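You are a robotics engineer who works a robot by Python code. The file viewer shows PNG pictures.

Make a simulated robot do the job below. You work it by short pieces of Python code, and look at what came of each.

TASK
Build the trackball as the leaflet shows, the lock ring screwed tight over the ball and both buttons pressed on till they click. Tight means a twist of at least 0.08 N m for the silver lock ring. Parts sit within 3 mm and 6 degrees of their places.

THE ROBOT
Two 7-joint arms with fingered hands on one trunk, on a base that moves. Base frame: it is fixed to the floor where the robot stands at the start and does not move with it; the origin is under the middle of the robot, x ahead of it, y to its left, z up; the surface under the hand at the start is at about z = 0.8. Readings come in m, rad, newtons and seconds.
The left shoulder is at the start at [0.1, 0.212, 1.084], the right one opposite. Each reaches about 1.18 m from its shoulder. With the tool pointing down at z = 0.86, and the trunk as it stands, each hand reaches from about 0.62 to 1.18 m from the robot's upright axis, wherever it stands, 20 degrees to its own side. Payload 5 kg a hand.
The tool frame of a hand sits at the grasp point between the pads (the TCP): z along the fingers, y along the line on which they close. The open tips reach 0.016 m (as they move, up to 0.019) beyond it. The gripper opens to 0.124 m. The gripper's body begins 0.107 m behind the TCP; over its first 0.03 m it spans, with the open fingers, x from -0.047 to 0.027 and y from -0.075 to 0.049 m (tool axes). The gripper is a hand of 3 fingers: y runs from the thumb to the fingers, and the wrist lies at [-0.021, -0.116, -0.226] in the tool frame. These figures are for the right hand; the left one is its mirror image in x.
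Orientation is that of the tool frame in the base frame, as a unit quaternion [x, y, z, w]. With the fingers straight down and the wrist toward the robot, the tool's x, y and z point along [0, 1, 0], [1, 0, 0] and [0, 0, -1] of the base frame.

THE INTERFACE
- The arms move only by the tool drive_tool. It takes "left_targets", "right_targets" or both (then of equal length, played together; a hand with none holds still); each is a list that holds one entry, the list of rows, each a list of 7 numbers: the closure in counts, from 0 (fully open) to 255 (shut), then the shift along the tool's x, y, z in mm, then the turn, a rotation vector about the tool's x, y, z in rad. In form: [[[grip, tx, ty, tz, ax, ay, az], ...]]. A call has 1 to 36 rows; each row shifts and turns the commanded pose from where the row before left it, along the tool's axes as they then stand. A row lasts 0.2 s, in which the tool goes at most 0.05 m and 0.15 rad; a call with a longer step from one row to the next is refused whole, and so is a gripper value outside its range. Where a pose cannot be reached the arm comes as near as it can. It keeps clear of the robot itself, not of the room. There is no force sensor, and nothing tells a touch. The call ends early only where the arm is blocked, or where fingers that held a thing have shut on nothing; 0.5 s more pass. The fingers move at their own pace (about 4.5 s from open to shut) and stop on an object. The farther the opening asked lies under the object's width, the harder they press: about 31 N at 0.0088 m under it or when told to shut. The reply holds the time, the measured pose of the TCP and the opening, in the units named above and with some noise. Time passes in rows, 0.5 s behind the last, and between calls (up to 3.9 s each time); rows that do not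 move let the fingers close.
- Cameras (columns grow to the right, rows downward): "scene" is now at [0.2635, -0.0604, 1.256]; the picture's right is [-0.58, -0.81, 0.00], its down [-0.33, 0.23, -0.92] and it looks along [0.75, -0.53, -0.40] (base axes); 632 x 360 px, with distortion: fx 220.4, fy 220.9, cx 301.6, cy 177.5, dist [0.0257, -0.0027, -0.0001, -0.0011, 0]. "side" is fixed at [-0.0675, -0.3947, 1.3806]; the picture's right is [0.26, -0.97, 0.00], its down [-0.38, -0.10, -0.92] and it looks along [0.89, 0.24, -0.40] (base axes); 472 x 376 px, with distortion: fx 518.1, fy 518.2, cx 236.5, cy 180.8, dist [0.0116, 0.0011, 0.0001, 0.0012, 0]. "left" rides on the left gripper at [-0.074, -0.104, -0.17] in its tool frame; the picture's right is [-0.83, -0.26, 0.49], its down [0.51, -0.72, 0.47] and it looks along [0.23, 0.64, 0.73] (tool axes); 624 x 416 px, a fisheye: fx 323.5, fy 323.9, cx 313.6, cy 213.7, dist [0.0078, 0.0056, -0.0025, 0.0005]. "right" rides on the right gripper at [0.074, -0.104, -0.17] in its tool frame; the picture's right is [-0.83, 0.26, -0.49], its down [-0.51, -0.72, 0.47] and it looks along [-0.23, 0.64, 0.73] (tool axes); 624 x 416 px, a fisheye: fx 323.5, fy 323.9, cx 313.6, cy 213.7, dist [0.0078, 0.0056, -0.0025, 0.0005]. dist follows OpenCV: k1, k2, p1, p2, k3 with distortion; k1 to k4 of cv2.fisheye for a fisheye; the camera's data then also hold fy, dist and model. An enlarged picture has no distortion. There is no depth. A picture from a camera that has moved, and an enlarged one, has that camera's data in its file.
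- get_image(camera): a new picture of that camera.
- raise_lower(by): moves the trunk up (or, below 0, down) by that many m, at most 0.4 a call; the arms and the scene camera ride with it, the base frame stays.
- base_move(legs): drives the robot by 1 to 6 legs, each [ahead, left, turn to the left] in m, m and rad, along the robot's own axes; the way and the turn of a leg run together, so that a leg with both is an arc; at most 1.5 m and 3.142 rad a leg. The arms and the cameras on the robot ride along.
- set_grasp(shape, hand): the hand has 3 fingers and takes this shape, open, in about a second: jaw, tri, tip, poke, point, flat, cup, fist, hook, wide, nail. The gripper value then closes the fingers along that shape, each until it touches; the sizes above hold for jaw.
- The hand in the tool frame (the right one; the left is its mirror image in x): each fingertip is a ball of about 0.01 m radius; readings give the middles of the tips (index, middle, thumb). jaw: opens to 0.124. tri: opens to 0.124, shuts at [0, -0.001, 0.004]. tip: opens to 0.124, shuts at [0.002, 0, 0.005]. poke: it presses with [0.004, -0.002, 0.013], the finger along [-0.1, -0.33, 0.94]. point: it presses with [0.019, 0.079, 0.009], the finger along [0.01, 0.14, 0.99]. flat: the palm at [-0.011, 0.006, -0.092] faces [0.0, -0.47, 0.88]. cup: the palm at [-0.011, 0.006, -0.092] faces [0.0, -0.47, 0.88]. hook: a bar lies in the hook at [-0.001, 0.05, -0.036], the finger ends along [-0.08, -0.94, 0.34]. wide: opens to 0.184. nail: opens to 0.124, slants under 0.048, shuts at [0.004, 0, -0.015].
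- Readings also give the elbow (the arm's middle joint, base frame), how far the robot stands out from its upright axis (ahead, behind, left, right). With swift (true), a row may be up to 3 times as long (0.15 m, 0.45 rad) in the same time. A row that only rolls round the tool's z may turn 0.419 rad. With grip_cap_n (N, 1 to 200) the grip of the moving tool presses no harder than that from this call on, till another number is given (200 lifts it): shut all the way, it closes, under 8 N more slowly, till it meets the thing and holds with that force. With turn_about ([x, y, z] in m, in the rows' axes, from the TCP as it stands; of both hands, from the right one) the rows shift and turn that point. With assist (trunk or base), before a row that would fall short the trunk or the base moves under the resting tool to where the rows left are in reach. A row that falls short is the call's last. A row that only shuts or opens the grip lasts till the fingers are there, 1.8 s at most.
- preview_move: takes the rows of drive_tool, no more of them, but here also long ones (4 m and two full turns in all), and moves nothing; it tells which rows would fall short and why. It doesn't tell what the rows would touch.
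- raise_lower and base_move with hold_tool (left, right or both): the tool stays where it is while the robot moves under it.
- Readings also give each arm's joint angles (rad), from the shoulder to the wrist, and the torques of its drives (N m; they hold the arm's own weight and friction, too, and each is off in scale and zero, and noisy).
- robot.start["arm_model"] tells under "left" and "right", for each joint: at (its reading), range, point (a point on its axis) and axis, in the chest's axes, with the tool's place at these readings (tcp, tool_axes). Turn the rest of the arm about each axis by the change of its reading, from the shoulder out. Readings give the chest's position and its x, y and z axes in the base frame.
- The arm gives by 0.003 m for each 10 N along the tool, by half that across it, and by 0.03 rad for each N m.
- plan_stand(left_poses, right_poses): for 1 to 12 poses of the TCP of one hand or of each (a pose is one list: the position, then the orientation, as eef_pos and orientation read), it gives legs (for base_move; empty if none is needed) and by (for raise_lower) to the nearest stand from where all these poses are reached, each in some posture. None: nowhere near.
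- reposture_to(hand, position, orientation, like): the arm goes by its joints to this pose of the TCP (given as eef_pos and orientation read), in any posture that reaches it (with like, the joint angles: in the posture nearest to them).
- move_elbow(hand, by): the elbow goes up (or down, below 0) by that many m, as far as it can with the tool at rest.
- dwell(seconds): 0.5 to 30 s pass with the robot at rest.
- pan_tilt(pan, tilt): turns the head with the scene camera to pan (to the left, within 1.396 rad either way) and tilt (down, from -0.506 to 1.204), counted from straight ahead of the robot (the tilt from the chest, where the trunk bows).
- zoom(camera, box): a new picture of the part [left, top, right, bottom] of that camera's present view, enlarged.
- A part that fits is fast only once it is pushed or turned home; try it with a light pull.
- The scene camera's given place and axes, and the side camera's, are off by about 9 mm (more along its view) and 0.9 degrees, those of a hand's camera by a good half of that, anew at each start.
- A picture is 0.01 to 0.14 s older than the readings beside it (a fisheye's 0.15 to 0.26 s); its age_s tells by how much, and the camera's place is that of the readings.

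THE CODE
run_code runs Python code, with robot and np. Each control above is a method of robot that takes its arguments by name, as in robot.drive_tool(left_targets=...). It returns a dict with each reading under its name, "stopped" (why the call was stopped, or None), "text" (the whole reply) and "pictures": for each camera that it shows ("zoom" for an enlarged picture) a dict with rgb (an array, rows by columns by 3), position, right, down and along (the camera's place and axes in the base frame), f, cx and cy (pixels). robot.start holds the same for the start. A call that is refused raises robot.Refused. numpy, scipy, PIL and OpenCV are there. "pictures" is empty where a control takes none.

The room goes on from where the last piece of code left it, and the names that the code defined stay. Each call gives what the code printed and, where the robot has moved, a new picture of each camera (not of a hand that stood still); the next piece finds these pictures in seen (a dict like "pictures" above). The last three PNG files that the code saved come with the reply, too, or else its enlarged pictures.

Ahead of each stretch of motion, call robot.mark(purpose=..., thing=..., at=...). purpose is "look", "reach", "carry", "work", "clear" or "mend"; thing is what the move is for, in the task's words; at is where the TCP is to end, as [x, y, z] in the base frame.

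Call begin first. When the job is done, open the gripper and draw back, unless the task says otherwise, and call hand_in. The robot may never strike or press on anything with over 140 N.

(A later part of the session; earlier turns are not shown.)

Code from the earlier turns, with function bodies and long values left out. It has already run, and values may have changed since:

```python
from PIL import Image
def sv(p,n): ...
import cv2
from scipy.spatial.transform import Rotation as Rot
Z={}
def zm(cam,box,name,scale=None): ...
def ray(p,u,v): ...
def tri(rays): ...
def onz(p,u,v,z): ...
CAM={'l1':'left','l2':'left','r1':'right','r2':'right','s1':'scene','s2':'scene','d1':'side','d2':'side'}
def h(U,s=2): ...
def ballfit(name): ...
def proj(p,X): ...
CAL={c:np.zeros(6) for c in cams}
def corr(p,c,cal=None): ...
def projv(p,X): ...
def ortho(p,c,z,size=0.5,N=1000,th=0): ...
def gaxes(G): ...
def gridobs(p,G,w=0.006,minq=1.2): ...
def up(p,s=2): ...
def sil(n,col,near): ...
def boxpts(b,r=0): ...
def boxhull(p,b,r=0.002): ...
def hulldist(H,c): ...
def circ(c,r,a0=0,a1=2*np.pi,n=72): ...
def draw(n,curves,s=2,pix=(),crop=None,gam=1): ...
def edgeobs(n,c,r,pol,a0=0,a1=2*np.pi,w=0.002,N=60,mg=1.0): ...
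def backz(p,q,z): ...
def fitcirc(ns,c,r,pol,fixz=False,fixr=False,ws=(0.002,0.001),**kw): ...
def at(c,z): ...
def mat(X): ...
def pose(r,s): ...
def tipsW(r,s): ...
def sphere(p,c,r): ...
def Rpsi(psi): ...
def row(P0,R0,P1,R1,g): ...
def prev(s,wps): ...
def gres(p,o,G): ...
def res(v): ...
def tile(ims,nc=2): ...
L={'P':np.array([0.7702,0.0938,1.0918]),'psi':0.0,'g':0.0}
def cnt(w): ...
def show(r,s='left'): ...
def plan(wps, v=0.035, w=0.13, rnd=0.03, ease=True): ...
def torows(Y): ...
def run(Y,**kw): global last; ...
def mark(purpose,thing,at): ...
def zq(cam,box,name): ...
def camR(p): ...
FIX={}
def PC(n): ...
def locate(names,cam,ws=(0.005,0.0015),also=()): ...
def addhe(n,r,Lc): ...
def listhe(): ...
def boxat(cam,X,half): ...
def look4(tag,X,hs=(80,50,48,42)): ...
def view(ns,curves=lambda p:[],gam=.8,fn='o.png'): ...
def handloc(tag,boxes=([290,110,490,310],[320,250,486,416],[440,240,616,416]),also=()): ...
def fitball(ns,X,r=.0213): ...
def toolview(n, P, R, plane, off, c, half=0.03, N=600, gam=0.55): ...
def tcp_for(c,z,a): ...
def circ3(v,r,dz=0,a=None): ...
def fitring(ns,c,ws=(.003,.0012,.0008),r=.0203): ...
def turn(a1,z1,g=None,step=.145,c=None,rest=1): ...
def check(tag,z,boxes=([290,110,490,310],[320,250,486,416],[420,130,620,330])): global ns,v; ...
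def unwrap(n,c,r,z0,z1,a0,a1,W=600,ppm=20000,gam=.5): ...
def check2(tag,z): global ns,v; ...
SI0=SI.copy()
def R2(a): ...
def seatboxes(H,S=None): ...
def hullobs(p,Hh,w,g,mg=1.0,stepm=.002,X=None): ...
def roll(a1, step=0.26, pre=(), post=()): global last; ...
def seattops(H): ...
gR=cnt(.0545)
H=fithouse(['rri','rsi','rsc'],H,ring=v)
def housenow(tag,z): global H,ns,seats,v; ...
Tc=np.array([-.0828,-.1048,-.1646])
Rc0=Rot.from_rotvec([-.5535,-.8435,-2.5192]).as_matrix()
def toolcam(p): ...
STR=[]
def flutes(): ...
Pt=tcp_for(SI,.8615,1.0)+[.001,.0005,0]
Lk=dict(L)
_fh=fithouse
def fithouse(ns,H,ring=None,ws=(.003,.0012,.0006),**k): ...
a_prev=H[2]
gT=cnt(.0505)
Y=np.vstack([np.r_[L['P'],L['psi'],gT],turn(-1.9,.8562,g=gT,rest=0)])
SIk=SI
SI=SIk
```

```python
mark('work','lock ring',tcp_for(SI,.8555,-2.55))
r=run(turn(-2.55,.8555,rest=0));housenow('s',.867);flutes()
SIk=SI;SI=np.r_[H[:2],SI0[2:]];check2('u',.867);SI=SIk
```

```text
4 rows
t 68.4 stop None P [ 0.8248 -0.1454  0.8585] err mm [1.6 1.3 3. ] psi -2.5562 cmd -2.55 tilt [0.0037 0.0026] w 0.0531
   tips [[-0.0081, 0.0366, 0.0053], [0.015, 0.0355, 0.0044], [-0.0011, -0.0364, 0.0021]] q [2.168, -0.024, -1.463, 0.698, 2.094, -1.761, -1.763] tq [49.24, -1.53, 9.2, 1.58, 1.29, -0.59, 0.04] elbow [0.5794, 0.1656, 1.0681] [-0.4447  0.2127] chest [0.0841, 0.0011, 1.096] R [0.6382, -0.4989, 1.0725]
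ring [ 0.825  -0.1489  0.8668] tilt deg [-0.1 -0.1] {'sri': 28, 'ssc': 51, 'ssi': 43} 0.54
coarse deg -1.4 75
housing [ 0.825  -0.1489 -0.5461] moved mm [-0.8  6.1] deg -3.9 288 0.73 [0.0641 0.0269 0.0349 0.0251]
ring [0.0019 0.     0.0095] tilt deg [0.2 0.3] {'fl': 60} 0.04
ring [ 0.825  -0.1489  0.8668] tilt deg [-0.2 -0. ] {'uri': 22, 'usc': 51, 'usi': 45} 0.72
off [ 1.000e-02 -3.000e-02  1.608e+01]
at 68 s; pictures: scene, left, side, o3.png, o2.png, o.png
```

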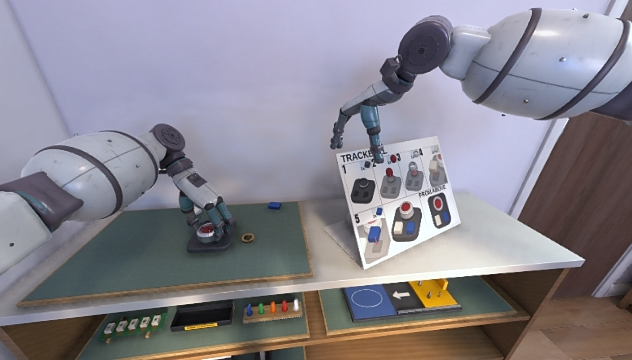

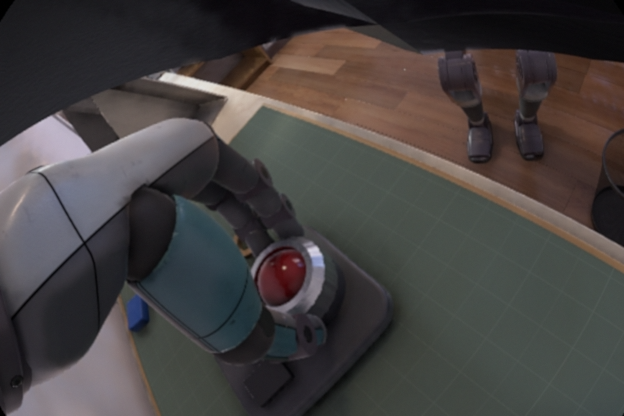

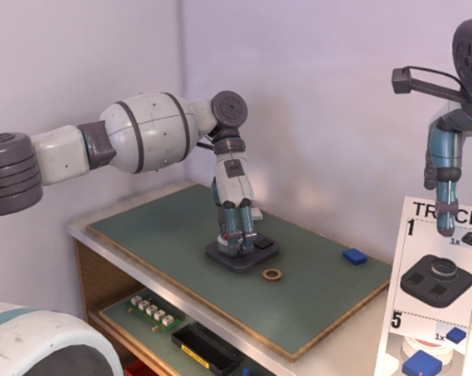

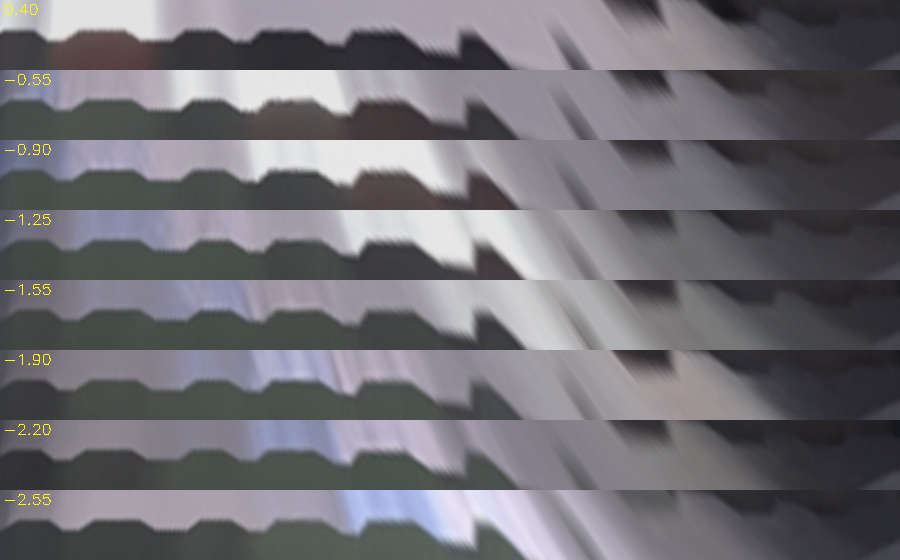

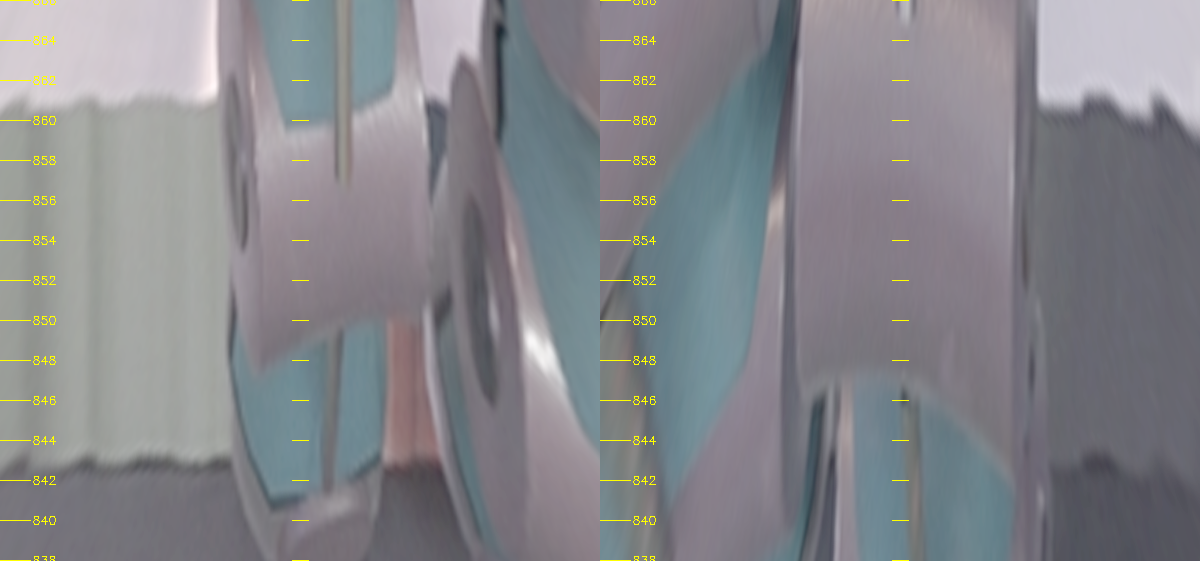

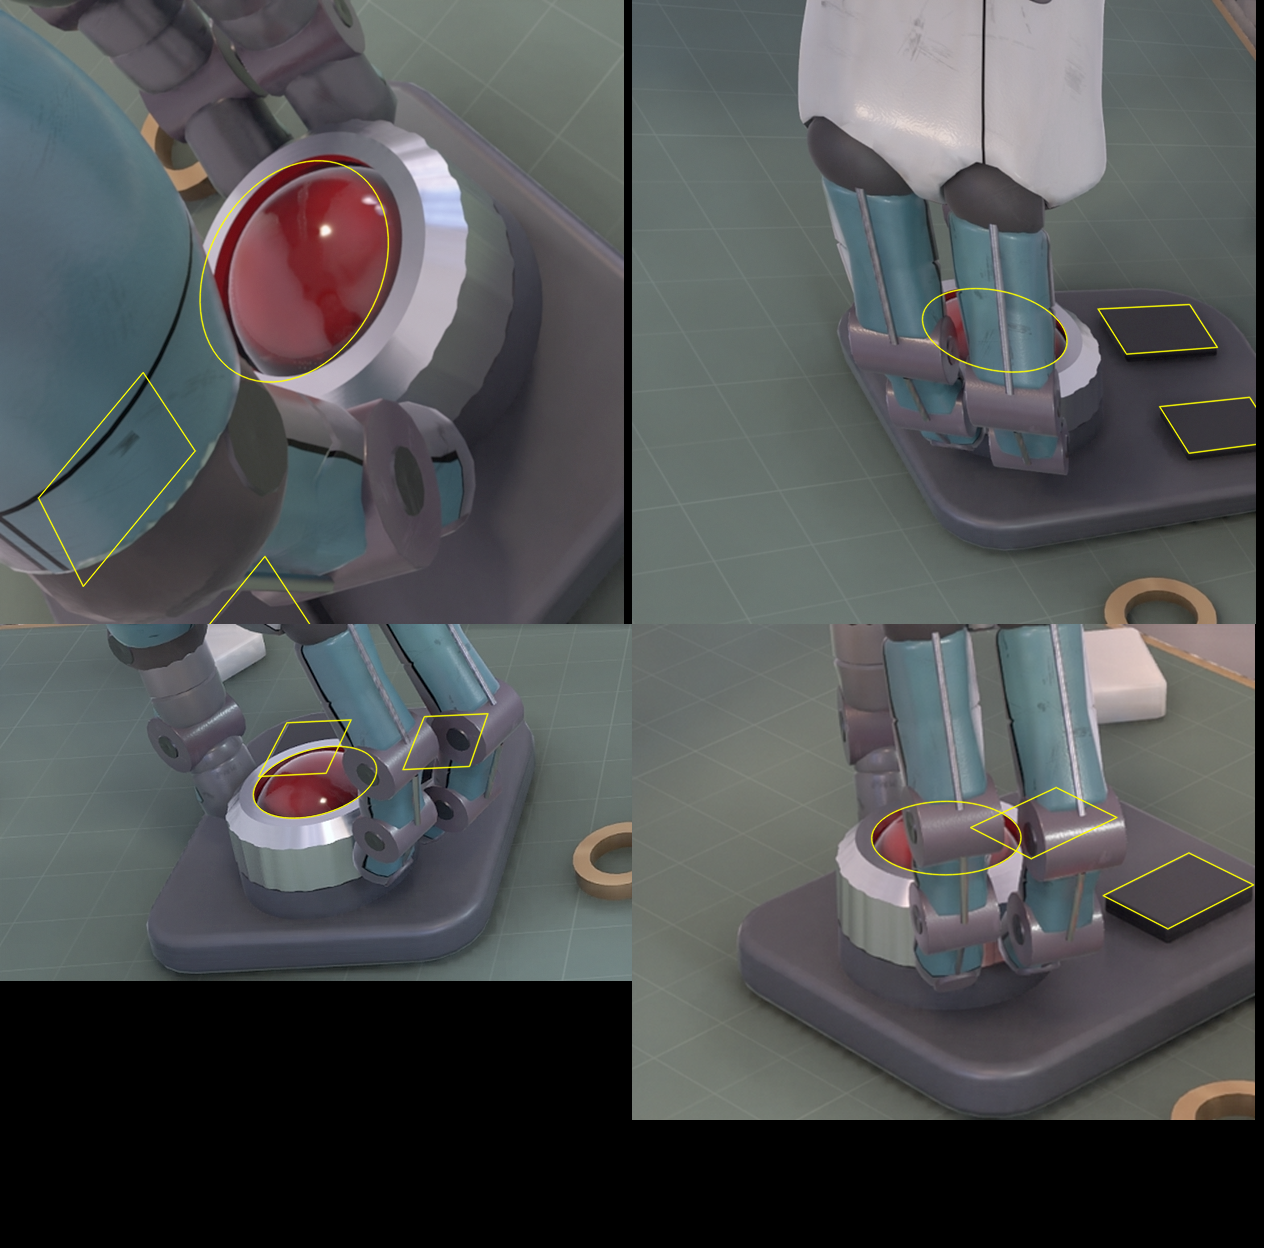

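```python
mark('work','lock ring',tcp_for(SI,.8555,-2.85))
r=run(turn(-2.85,.8555,rest=0));housenow('s',.867);flutes()
SIk=SI;SI=np.r_[H[:2],SI0[2:]];check2('u',.867);SI=SIk
```

```text
4 rows
t 69.7 stop None P [ 0.8266 -0.1452  0.8569] err mm [2.6 1.4 1.4] psi -2.8562 cmd -2.85 tilt [0.002 0.006] w 0.0531
   tips [[-0.0081, 0.0366, 0.0053], [0.0166, 0.0359, 0.0039], [-0.001, -0.0364, 0.0043]] q [2.183, -0.159, -1.484, 0.478, 2.025, -1.96, -2.105] tq [47.41, -0.53, 6.4, 0.93, 0.71, -0.28, 0.04] elbow [0.5658, 0.1008, 1.076] [-0.4244  0.1497] chest [0.0839, 0.0013, 1.096] R [0.6381, -0.4987, 1.0727]
ring [ 0.8253 -0.1488  0.8665] tilt deg [-0.2 -0. ] {'sri': 44, 'ssc': 34, 'ssi': 9} 0.41
coarse deg -1.6 76
housing [ 0.8253 -0.1488 -0.5522] moved mm [-0.5  6.2] deg -4.3 273 0.56 [0.0641 0.0269 0.0349 0.0251]
ring [ 0.0019 -0.0004  0.0096] tilt deg [-0.2  0.1] {'fl': 61} 0.04
ring [ 0.8254 -0.1489  0.8665] tilt deg [-0.5 -0.2] {'uri': 44, 'usc': 33, 'usi': 9} 0.47
off [ 0.06 -0.11 15.81]
at 70 s; pictures: scene, left, side, o3.png, o2.png, o.png
```

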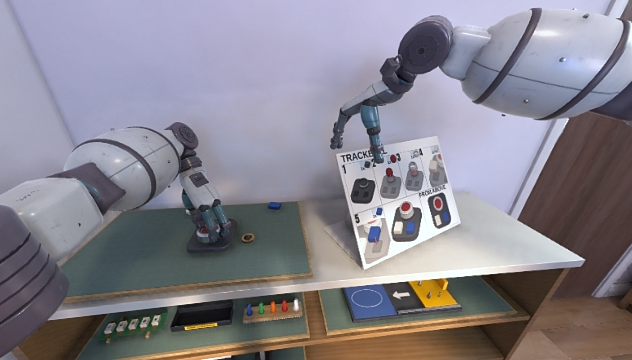

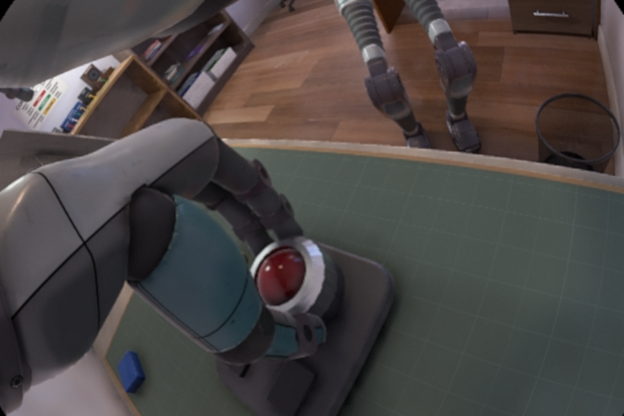

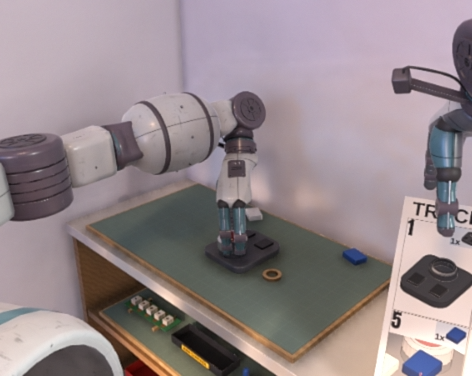

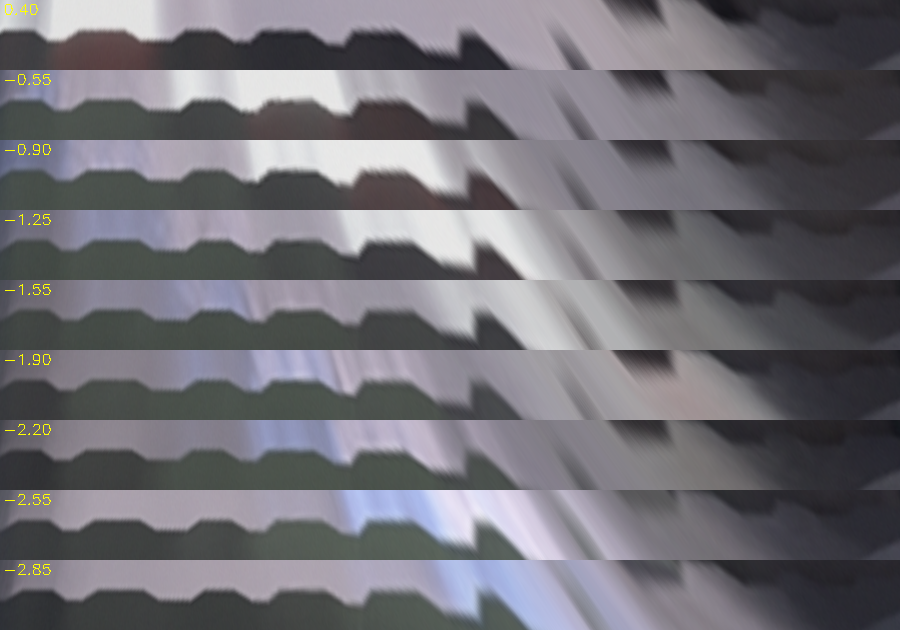

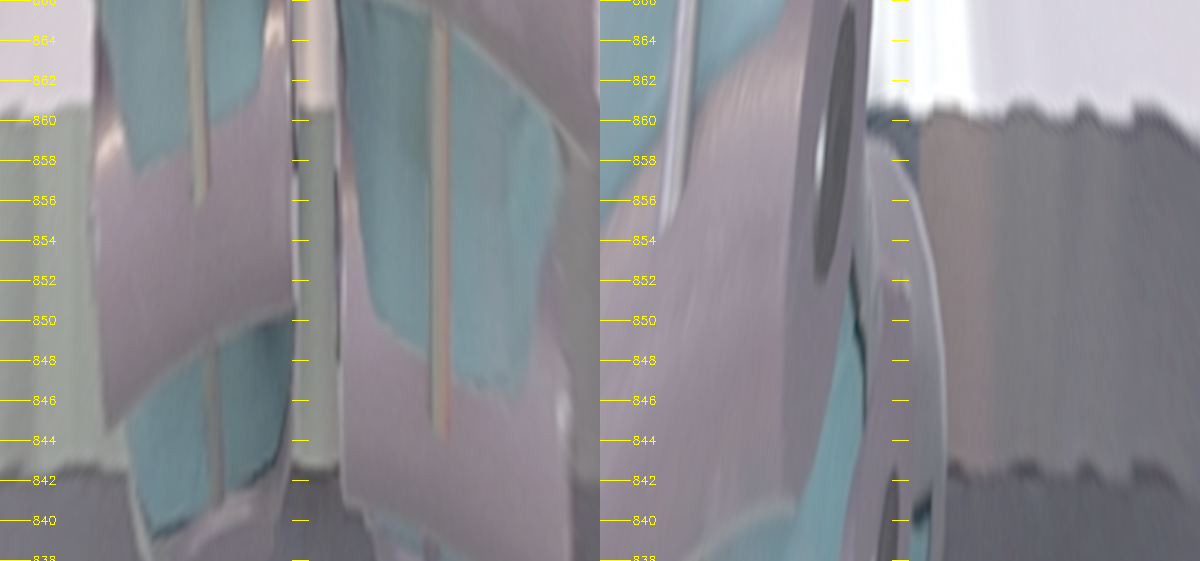

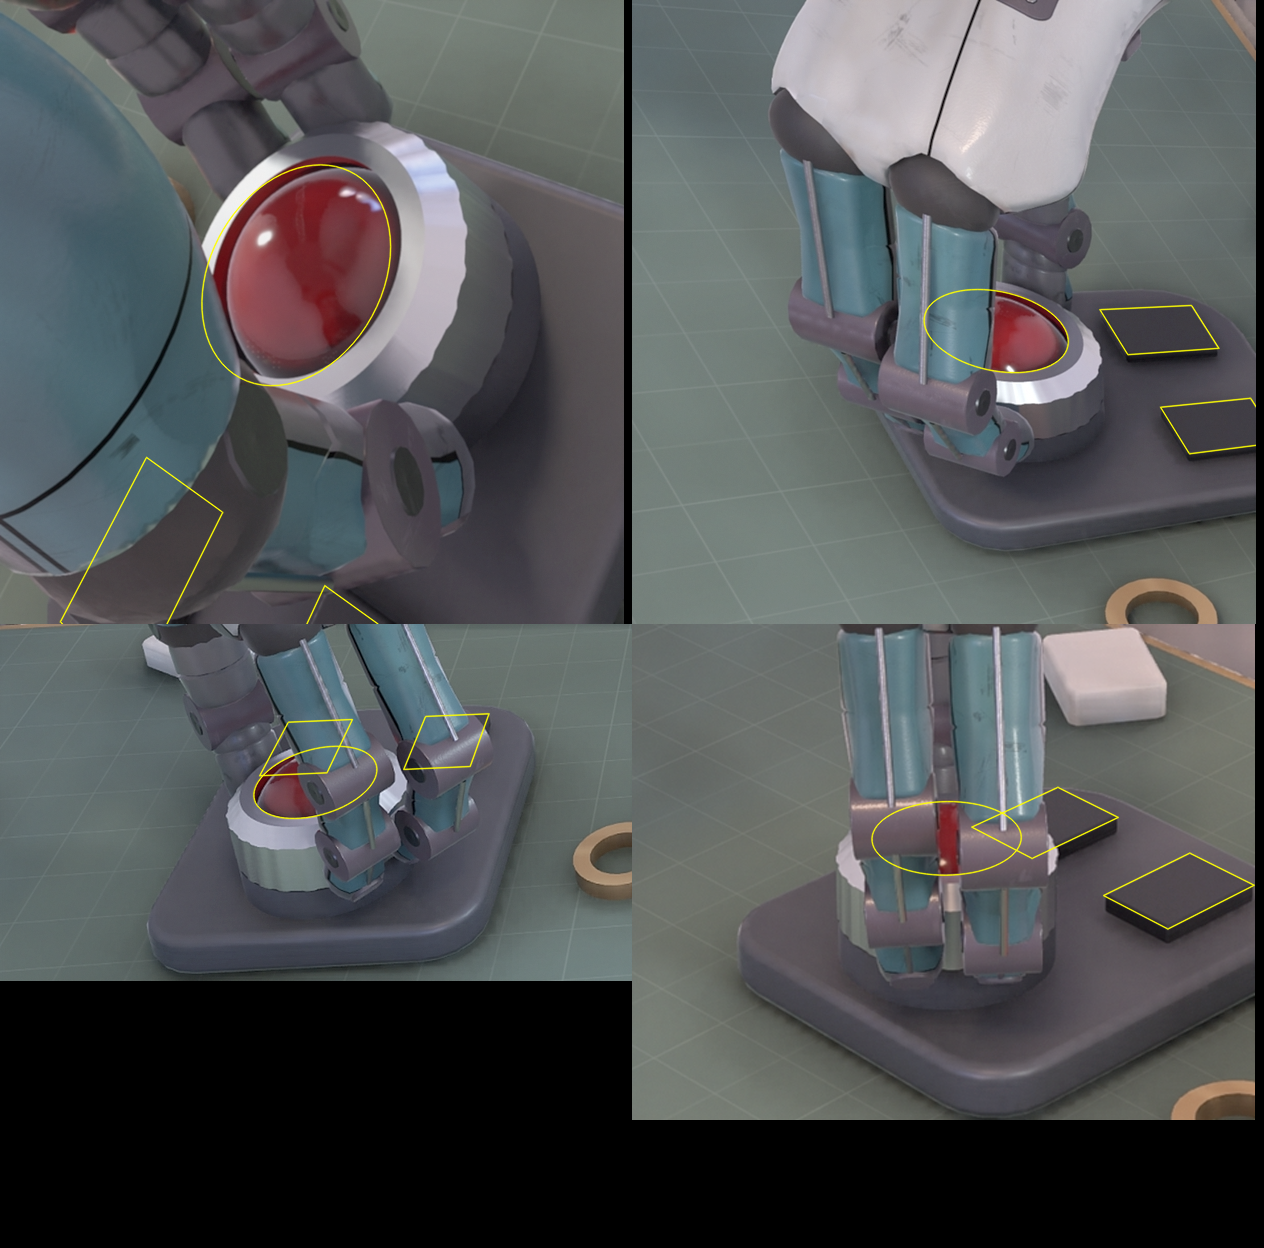

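```python
SI=np.r_[H[:2],SI0[2:]];bias=np.array([.0015,0,0]);ring_off=np.array([.0024,.0004,0])
mark('reach','lock ring',tcp_for(SI,.8595,-0.4))
Y=np.vstack([np.r_[L['P']+[0,0,.002],L['psi'],cnt(.057)],np.r_[L['P']+[0,0,.004],L['psi'],cnt(.063)]])
Lk=dict(L);L.update(P=Y[-1,:3]);Y2=turn(-0.4,.8595,g=cnt(.070),rest=0);L.update(Lk)
Y2[-1,4]=cnt(.065)
r=run(np.vstack([Y,Y2,np.r_[Y2[-1,:4],gT]]));housenow('s',.867);a_prev=H[2];STR=[];flutes()
mark('work','lock ring',tcp_for(SI,.8562,-1.5))
Y=turn(-0.72,.8562,rest=0);Y[:,2]=np.minimum(Y[:,2],[.8575]+[.8562]*(len(Y)-1))
r=run(Y);housenow('s',.867);flutes()
SIk=SI;SI=np.r_[H[:2],SI0[2:]];check2('u',.867);SI=SIk
```

```text
22 rows
t 75.3 stop None P [ 0.8234 -0.1504  0.8597] err mm [0.9 0.4 0.2] psi -0.4042 cmd -0.4 tilt [0. 0.] w 0.0513
   tips [[-0.0091, 0.0361, 0.0046], [0.0166, 0.0359, 0.0039], [0.0004, -0.0361, 0.0036]] q [2.44, 0.284, -1.878, 1.602, 1.208, -0.956, 1.107] tq [45.32, 1.89, 15.58, -6.21, -1.33, 0.75, -0.08] elbow [0.5577, 0.3142, 1.1831] [-0.5372  0.331 ] chest [0.0834, -0.0012, 1.0958] R [0.6383, -0.499, 1.0724]
ring [ 0.8251 -0.149   0.8667] tilt deg [0. 0.] {'sri': 71, 'ssc': 39, 'ssi': 53} 0.48
coarse deg -1.4 76
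housing [ 0.8251 -0.1491 -0.5486] moved mm [-0.7  6. ] deg -4.1 289 0.66 [0.0641 0.0269 0.0349 0.0251]
ring [ 0.0021 -0.0007  0.008 ] tilt deg [ 0.1 -0.1] {'fl': 64} 0.1
4 rows
t 76.6 stop None P [ 0.8234 -0.1505  0.8599] err mm [ 1.5 -0.2  3.7] psi -0.7213 cmd -0.72 tilt [-0.0008  0.0018] w 0.0521
   tips [[-0.0091, 0.0361, 0.0046], [0.0166, 0.0359, 0.0039], [0.0005, -0.0373, 0.0044]] q [2.41, 0.326, -1.845, 1.564, 1.384, -0.813, 0.654] tq [42.44, 0.96, 14.31, -4.45, -0.39, 0.43, 0.07] elbow [0.5574, 0.3344, 1.1641] [-0.5475  0.3484] chest [0.0839, -0.0003, 1.0934] R [0.6367, -0.4991, 1.0734]
ring [ 0.8265 -0.1489  0.8657] tilt deg [ 0.3 -0.2] {'sri': 71, 'ssc': 46, 'ssi': 66} 1.07
coarse deg -2.3 88
housing [ 0.8264 -0.1487 -0.5687] moved mm [0.6 6.3] deg -5.2 276 0.93 [0.0641 0.0269 0.0349 0.0251]
ring [ 0.002  -0.0004  0.0084] tilt deg [0.  0.1] {'fl': 63} 0.04
ring [ 0.8265 -0.1488  0.8657] tilt deg [ 0.3 -0.2] {'uri': 71, 'usc': 45, 'usi': 68} 0.94
off [ 0.14 -0.11 15.06]
at 77 s; pictures: scene, left, side, o3.png, o2.png, o.png
```

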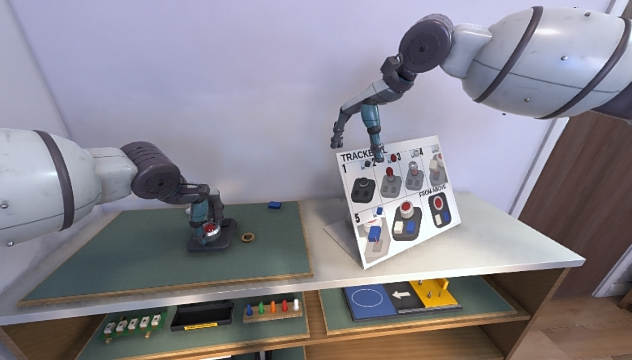

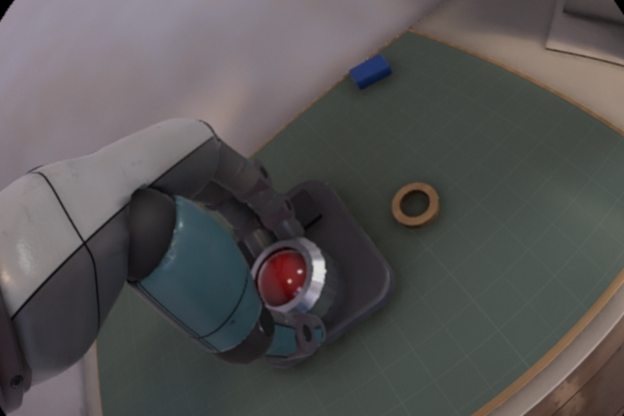

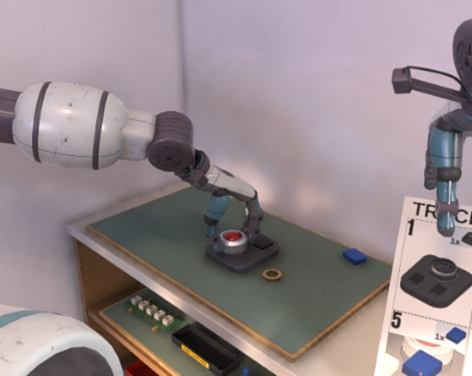

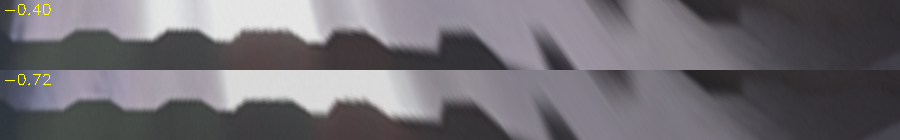

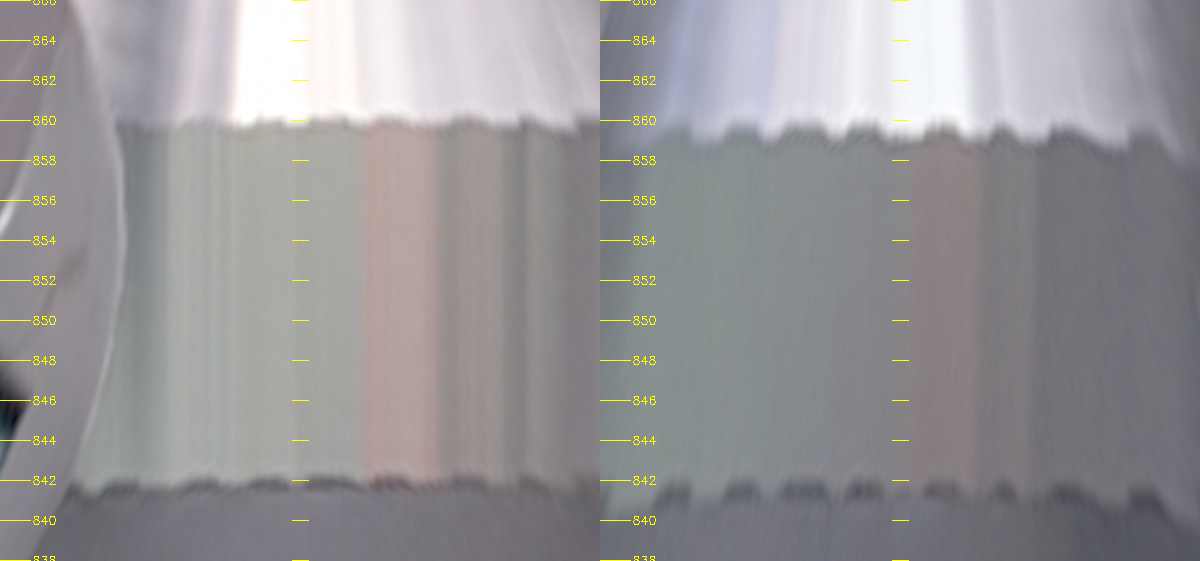

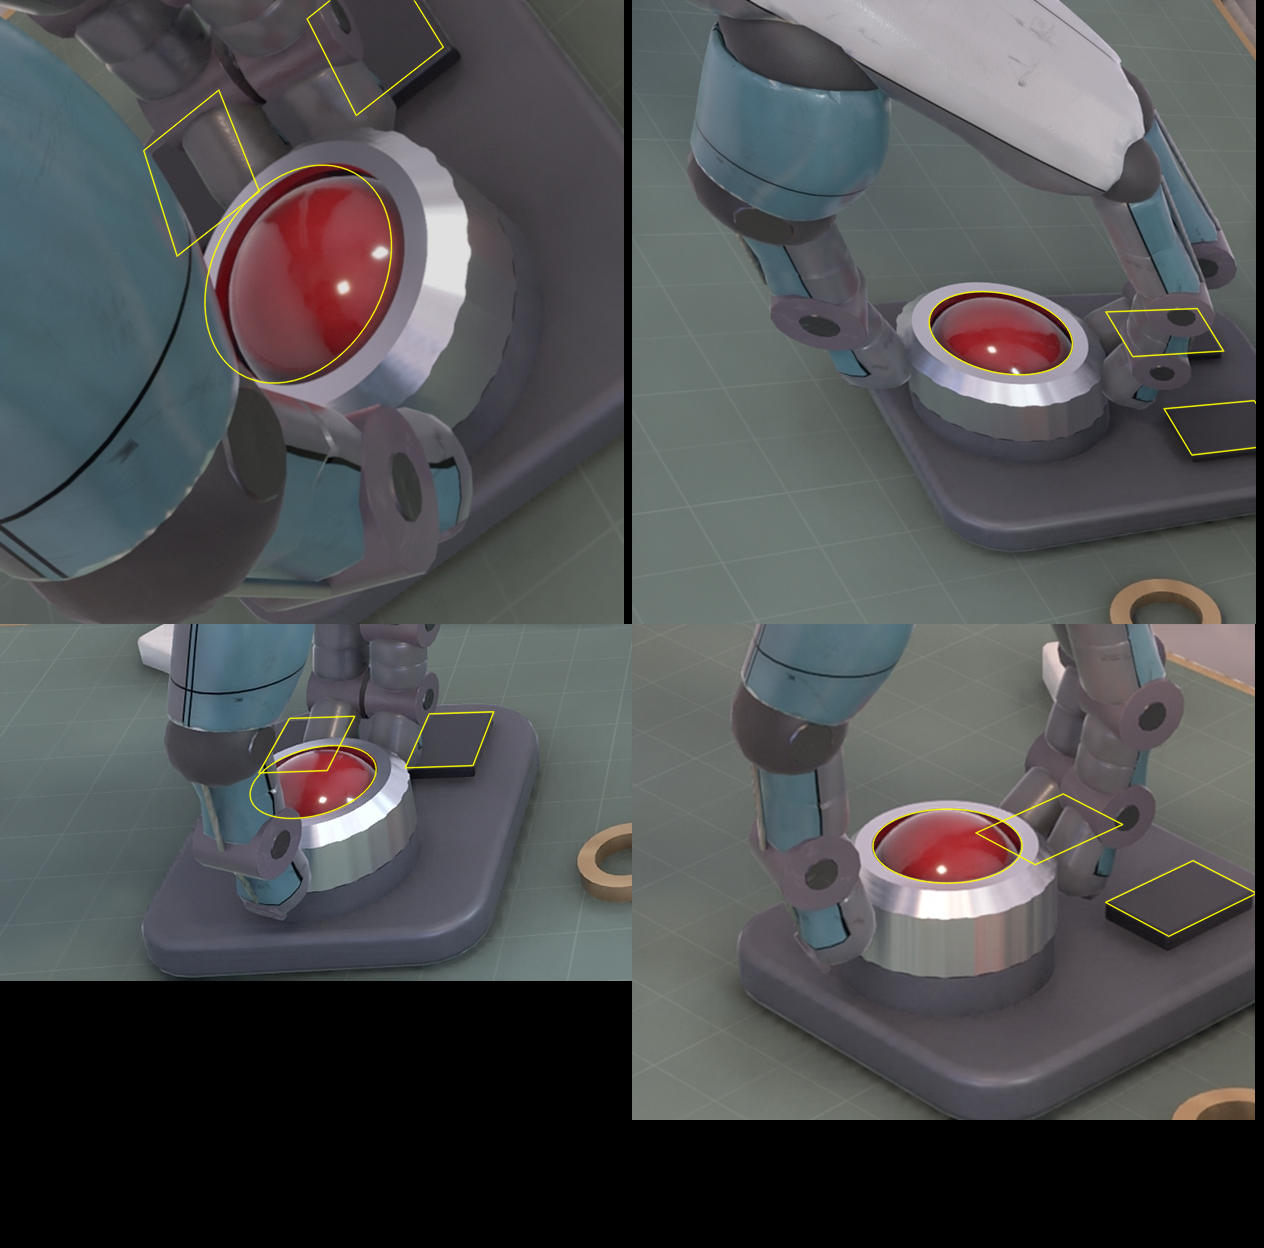

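```python
def recal():
    for cam,boxes in(('right',([20,60,150,190],[90,130,250,290])),('scene',([110,215,220,290],[215,205,315,280]))):
        nn=[]
        for i,b in enumerate(boxes): zq(cam,b,'rc%d'%i);FIX.pop('rc%d'%i,None);nn.append('rc%d'%i)
        locate(nn,cam,ws=(.005,.0015));CAL[cam]=FIX['rc0'].copy()
recal();housenow('s',.867);a_prev=H[2]
r=run(turn(-1.05,.8562,rest=0));recal();housenow('s',.867);flutes()
SIk=SI;SI=np.r_[H[:2],SI0[2:]];check2('u',.867);SI=SIk
```

```text
right n 278 med 0.72 cam shift [0.5 0.5 1. ] rot [-2.1  1.3  2.8] shift at TCP [-0.8  0.5  0.1]
scene n 294 med 0.68 cam shift [-0.4 -0.9  0.2] rot [ 1.4 -0.4  0.6] shift at TCP [-0.2 -0.1  0.3]
ring [ 0.825  -0.1491  0.8667] tilt deg [ 0.  -0.1] {'sri': 71, 'ssc': 48, 'ssi': 68} 0.53
coarse deg -1.2 76
housing [ 0.8251 -0.1491 -0.5494] moved mm [-0.7  5.9] deg -4.1 277 0.89 [0.0641 0.0269 0.0349 0.0251]
4 rows
t 77.9 stop None P [ 0.8235 -0.1491  0.8585] err mm [2.  0.5 2.3] psi -1.0508 cmd -1.05 tilt [-0.0049  0.0028] w 0.0522
   tips [[-0.0091, 0.0361, 0.0046], [0.0162, 0.0359, 0.0046], [-0.0011, -0.0373, 0.0031]] q [2.335, 0.347, -1.758, 1.482, 1.646, -0.792, 0.093] tq [45.03, 0.64, 15.38, -4.53, -0.22, 0.99, -0.08] elbow [0.5577, 0.3417, 1.1374] [-0.5508  0.3549] chest [0.0834, -0.0002, 1.0942] R [0.6369, -0.499, 1.0732]
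right n 285 med 0.72 cam shift [-0.3 -0.1 -0. ] rot [ 0.1  0.3 -0. ] shift at TCP [-0.4 -0.1 -0.1]
scene n 284 med 0.74 cam shift [ 0.  -0.1 -0.1] rot [ 0.  0. -0.] shift at TCP [ 0.  -0.1 -0.1]
ring [ 0.8251 -0.149   0.8665] tilt deg [ 0.1 -0. ] {'sri': 71, 'ssc': 71, 'ssi': 67} 0.5
coarse deg -1.2 75
housing [ 0.8252 -0.1491 -0.5509] moved mm [-0.6  5.9] deg -4.2 257 0.7 [0.0641 0.0269 0.0349 0.0251]
ring [ 0.0019 -0.0002  0.0081] tilt deg [0.2 0.2] {'fl': 64} 0.09
ring [ 0.8251 -0.1491  0.8665] tilt deg [ 0. -0.] {'uri': 71, 'usc': 71, 'usi': 69} 0.48
off [-0.09  0.03 15.86]
at 78 s; pictures: scene, left, side, o3.png, o2.png, o.png
```

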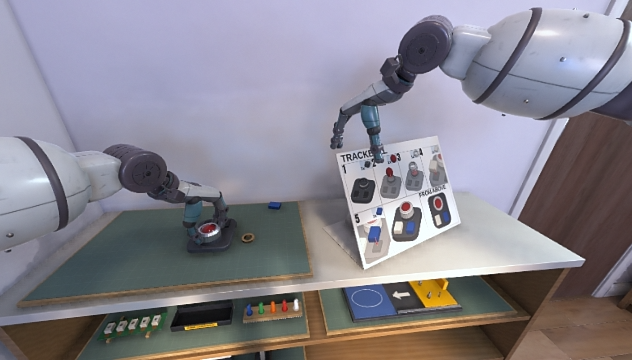

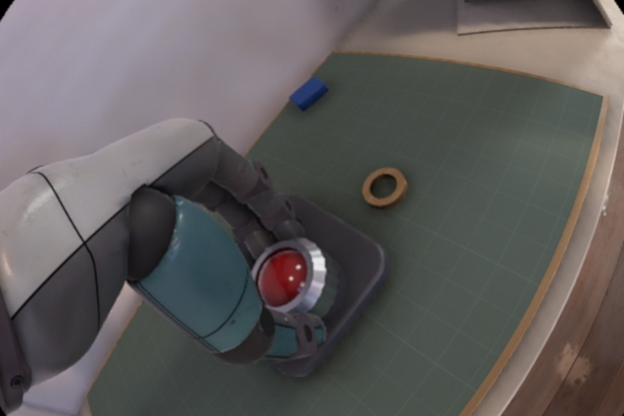

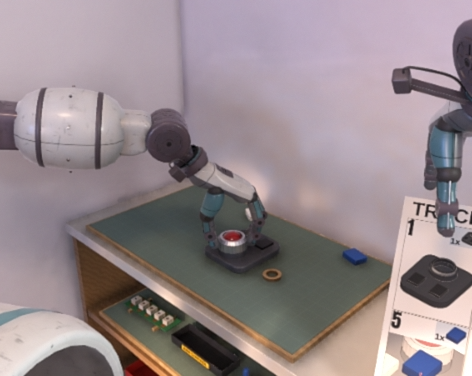

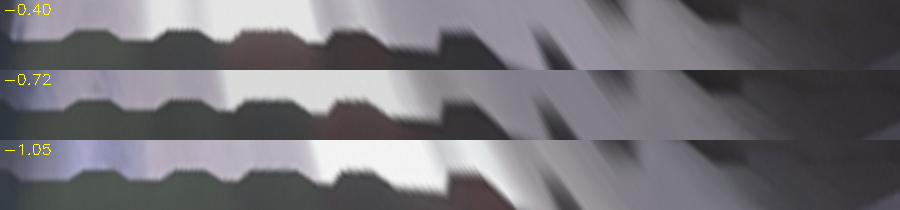

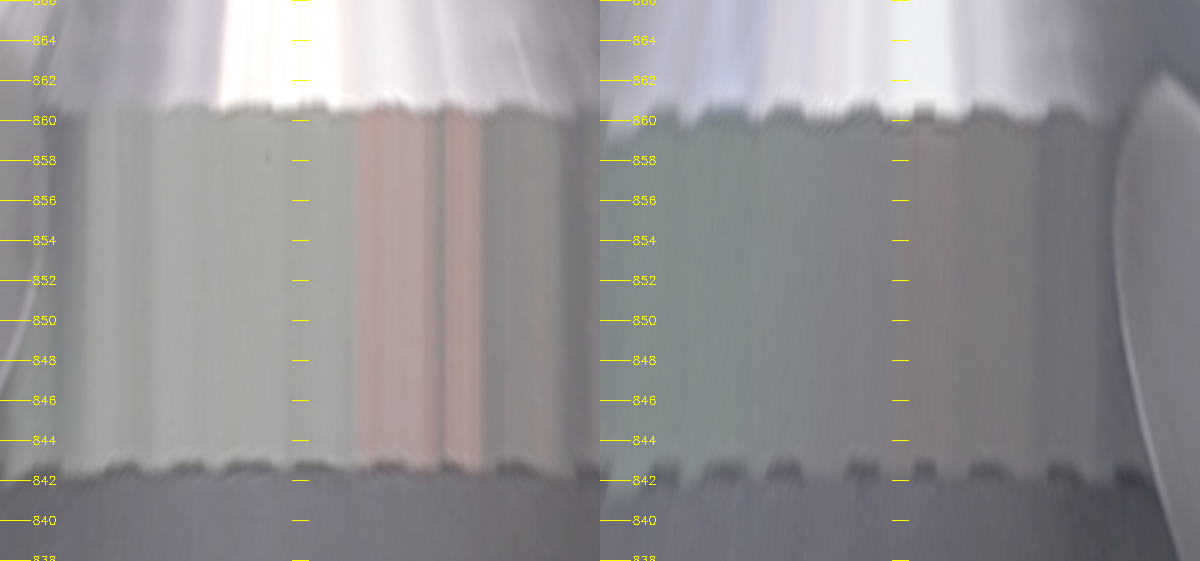

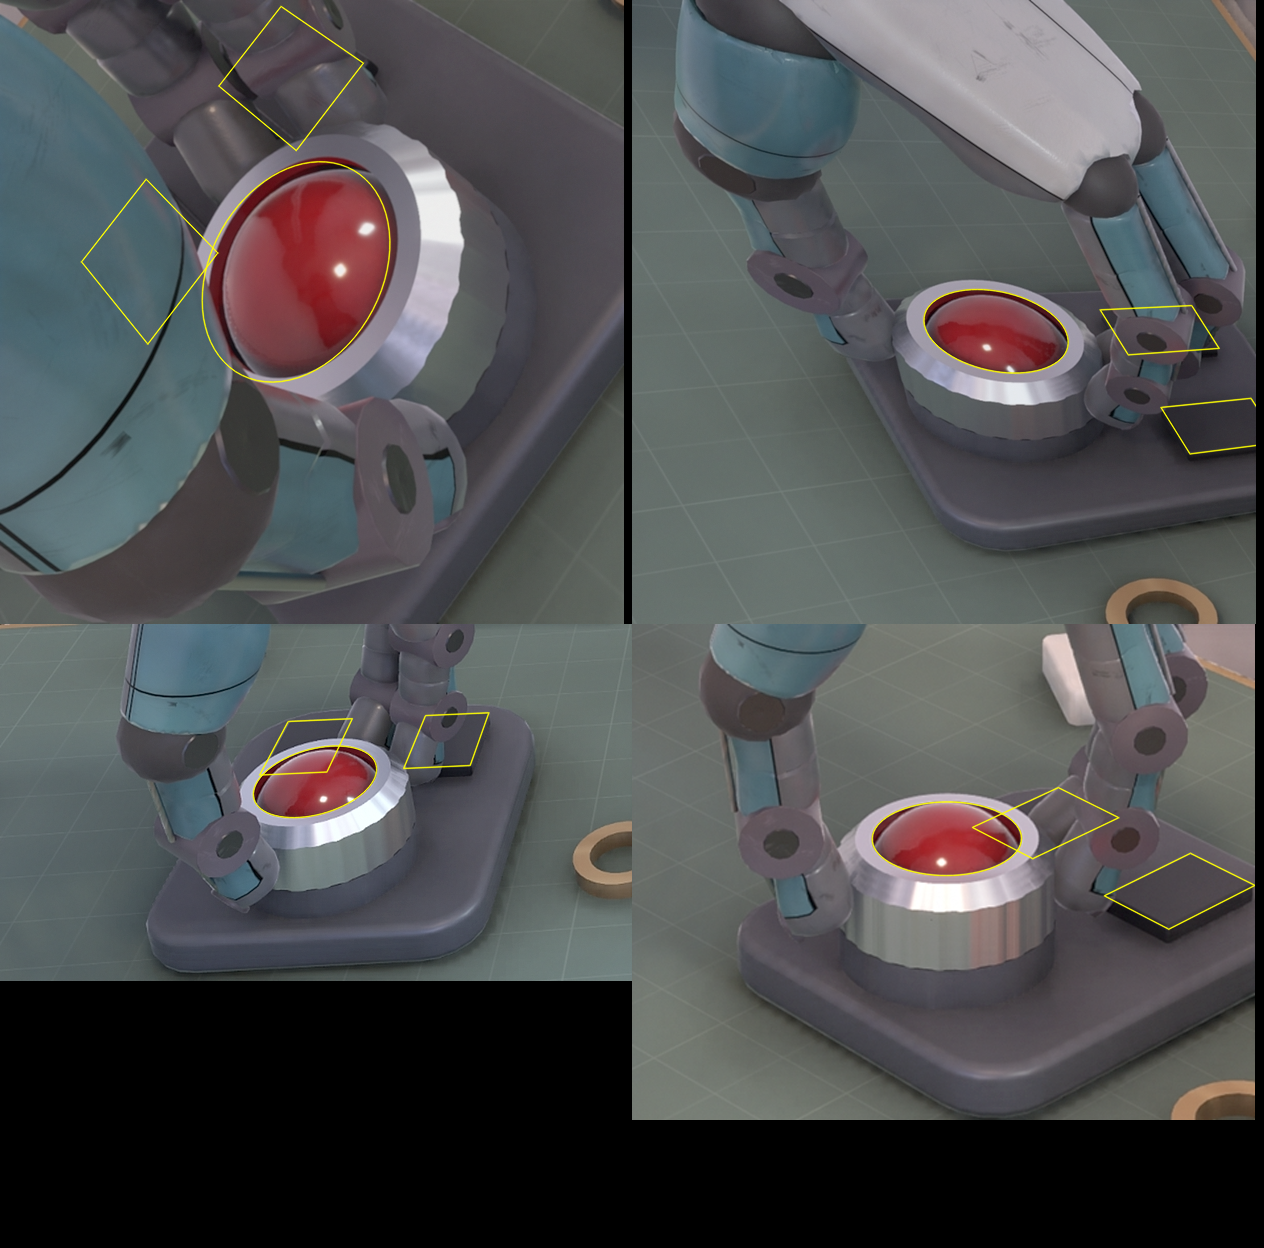

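```python
r=run(turn(-1.42,.856,rest=0));recal();housenow('s',.8665);flutes()
SIk=SI;SI=np.r_[H[:2],SI0[2:]];check2('u',.8665);SI=SIk
```

```text
5 rows
t 79.4 stop None P [ 0.8232 -0.1482  0.8592] err mm [1.8 0.6 3.2] psi -1.4226 cmd -1.42 tilt [-0.0041  0.0017] w 0.0525
   tips [[-0.0091, 0.0361, 0.0046], [0.0155, 0.0364, 0.0037], [-0.0002, -0.0365, 0.0027]] q [2.229, 0.319, -1.613, 1.339, 1.897, -0.955, -0.504] tq [45.73, 0.29, 14.68, -1.88, 0.36, 0.64, -0.02] elbow [0.5645, 0.3254, 1.0968] [-0.5369  0.3441] chest [0.0828, -0.0007, 1.0963] R [0.6368, -0.4991, 1.0732]
right n 288 med 0.71 cam shift [ 0.2  0.  -0. ] rot [-0.1  0.1 -0.1] shift at TCP [ 0.1 -0.  -0.1]
scene n 280 med 0.75 cam shift [ 0.1  0.3 -0.1] rot [-0.2  0.1 -0.3] shift at TCP [ 0.  -0.  -0.1]
ring [ 0.825  -0.1491  0.8665] tilt deg [-0.  -0.1] {'sri': 70, 'ssc': 71, 'ssi': 67} 0.48
coarse deg -1.3 74
housing [ 0.825  -0.1491 -0.5499] moved mm [-0.8  5.9] deg -4.1 251 0.88 [0.0641 0.0269 0.0349 0.0251]
ring [ 0.0021 -0.0006  0.0085] tilt deg [0.2 0.1] {'fl': 63} 0.1
ring [ 0.8251 -0.149   0.8664] tilt deg [ 0.  -0.1] {'uri': 70, 'usc': 71, 'usi': 68} 0.39
off [ 0.08  0.06 15.73]
at 79 s; pictures: scene, left, side, o3.png, o2.png, o.png
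```

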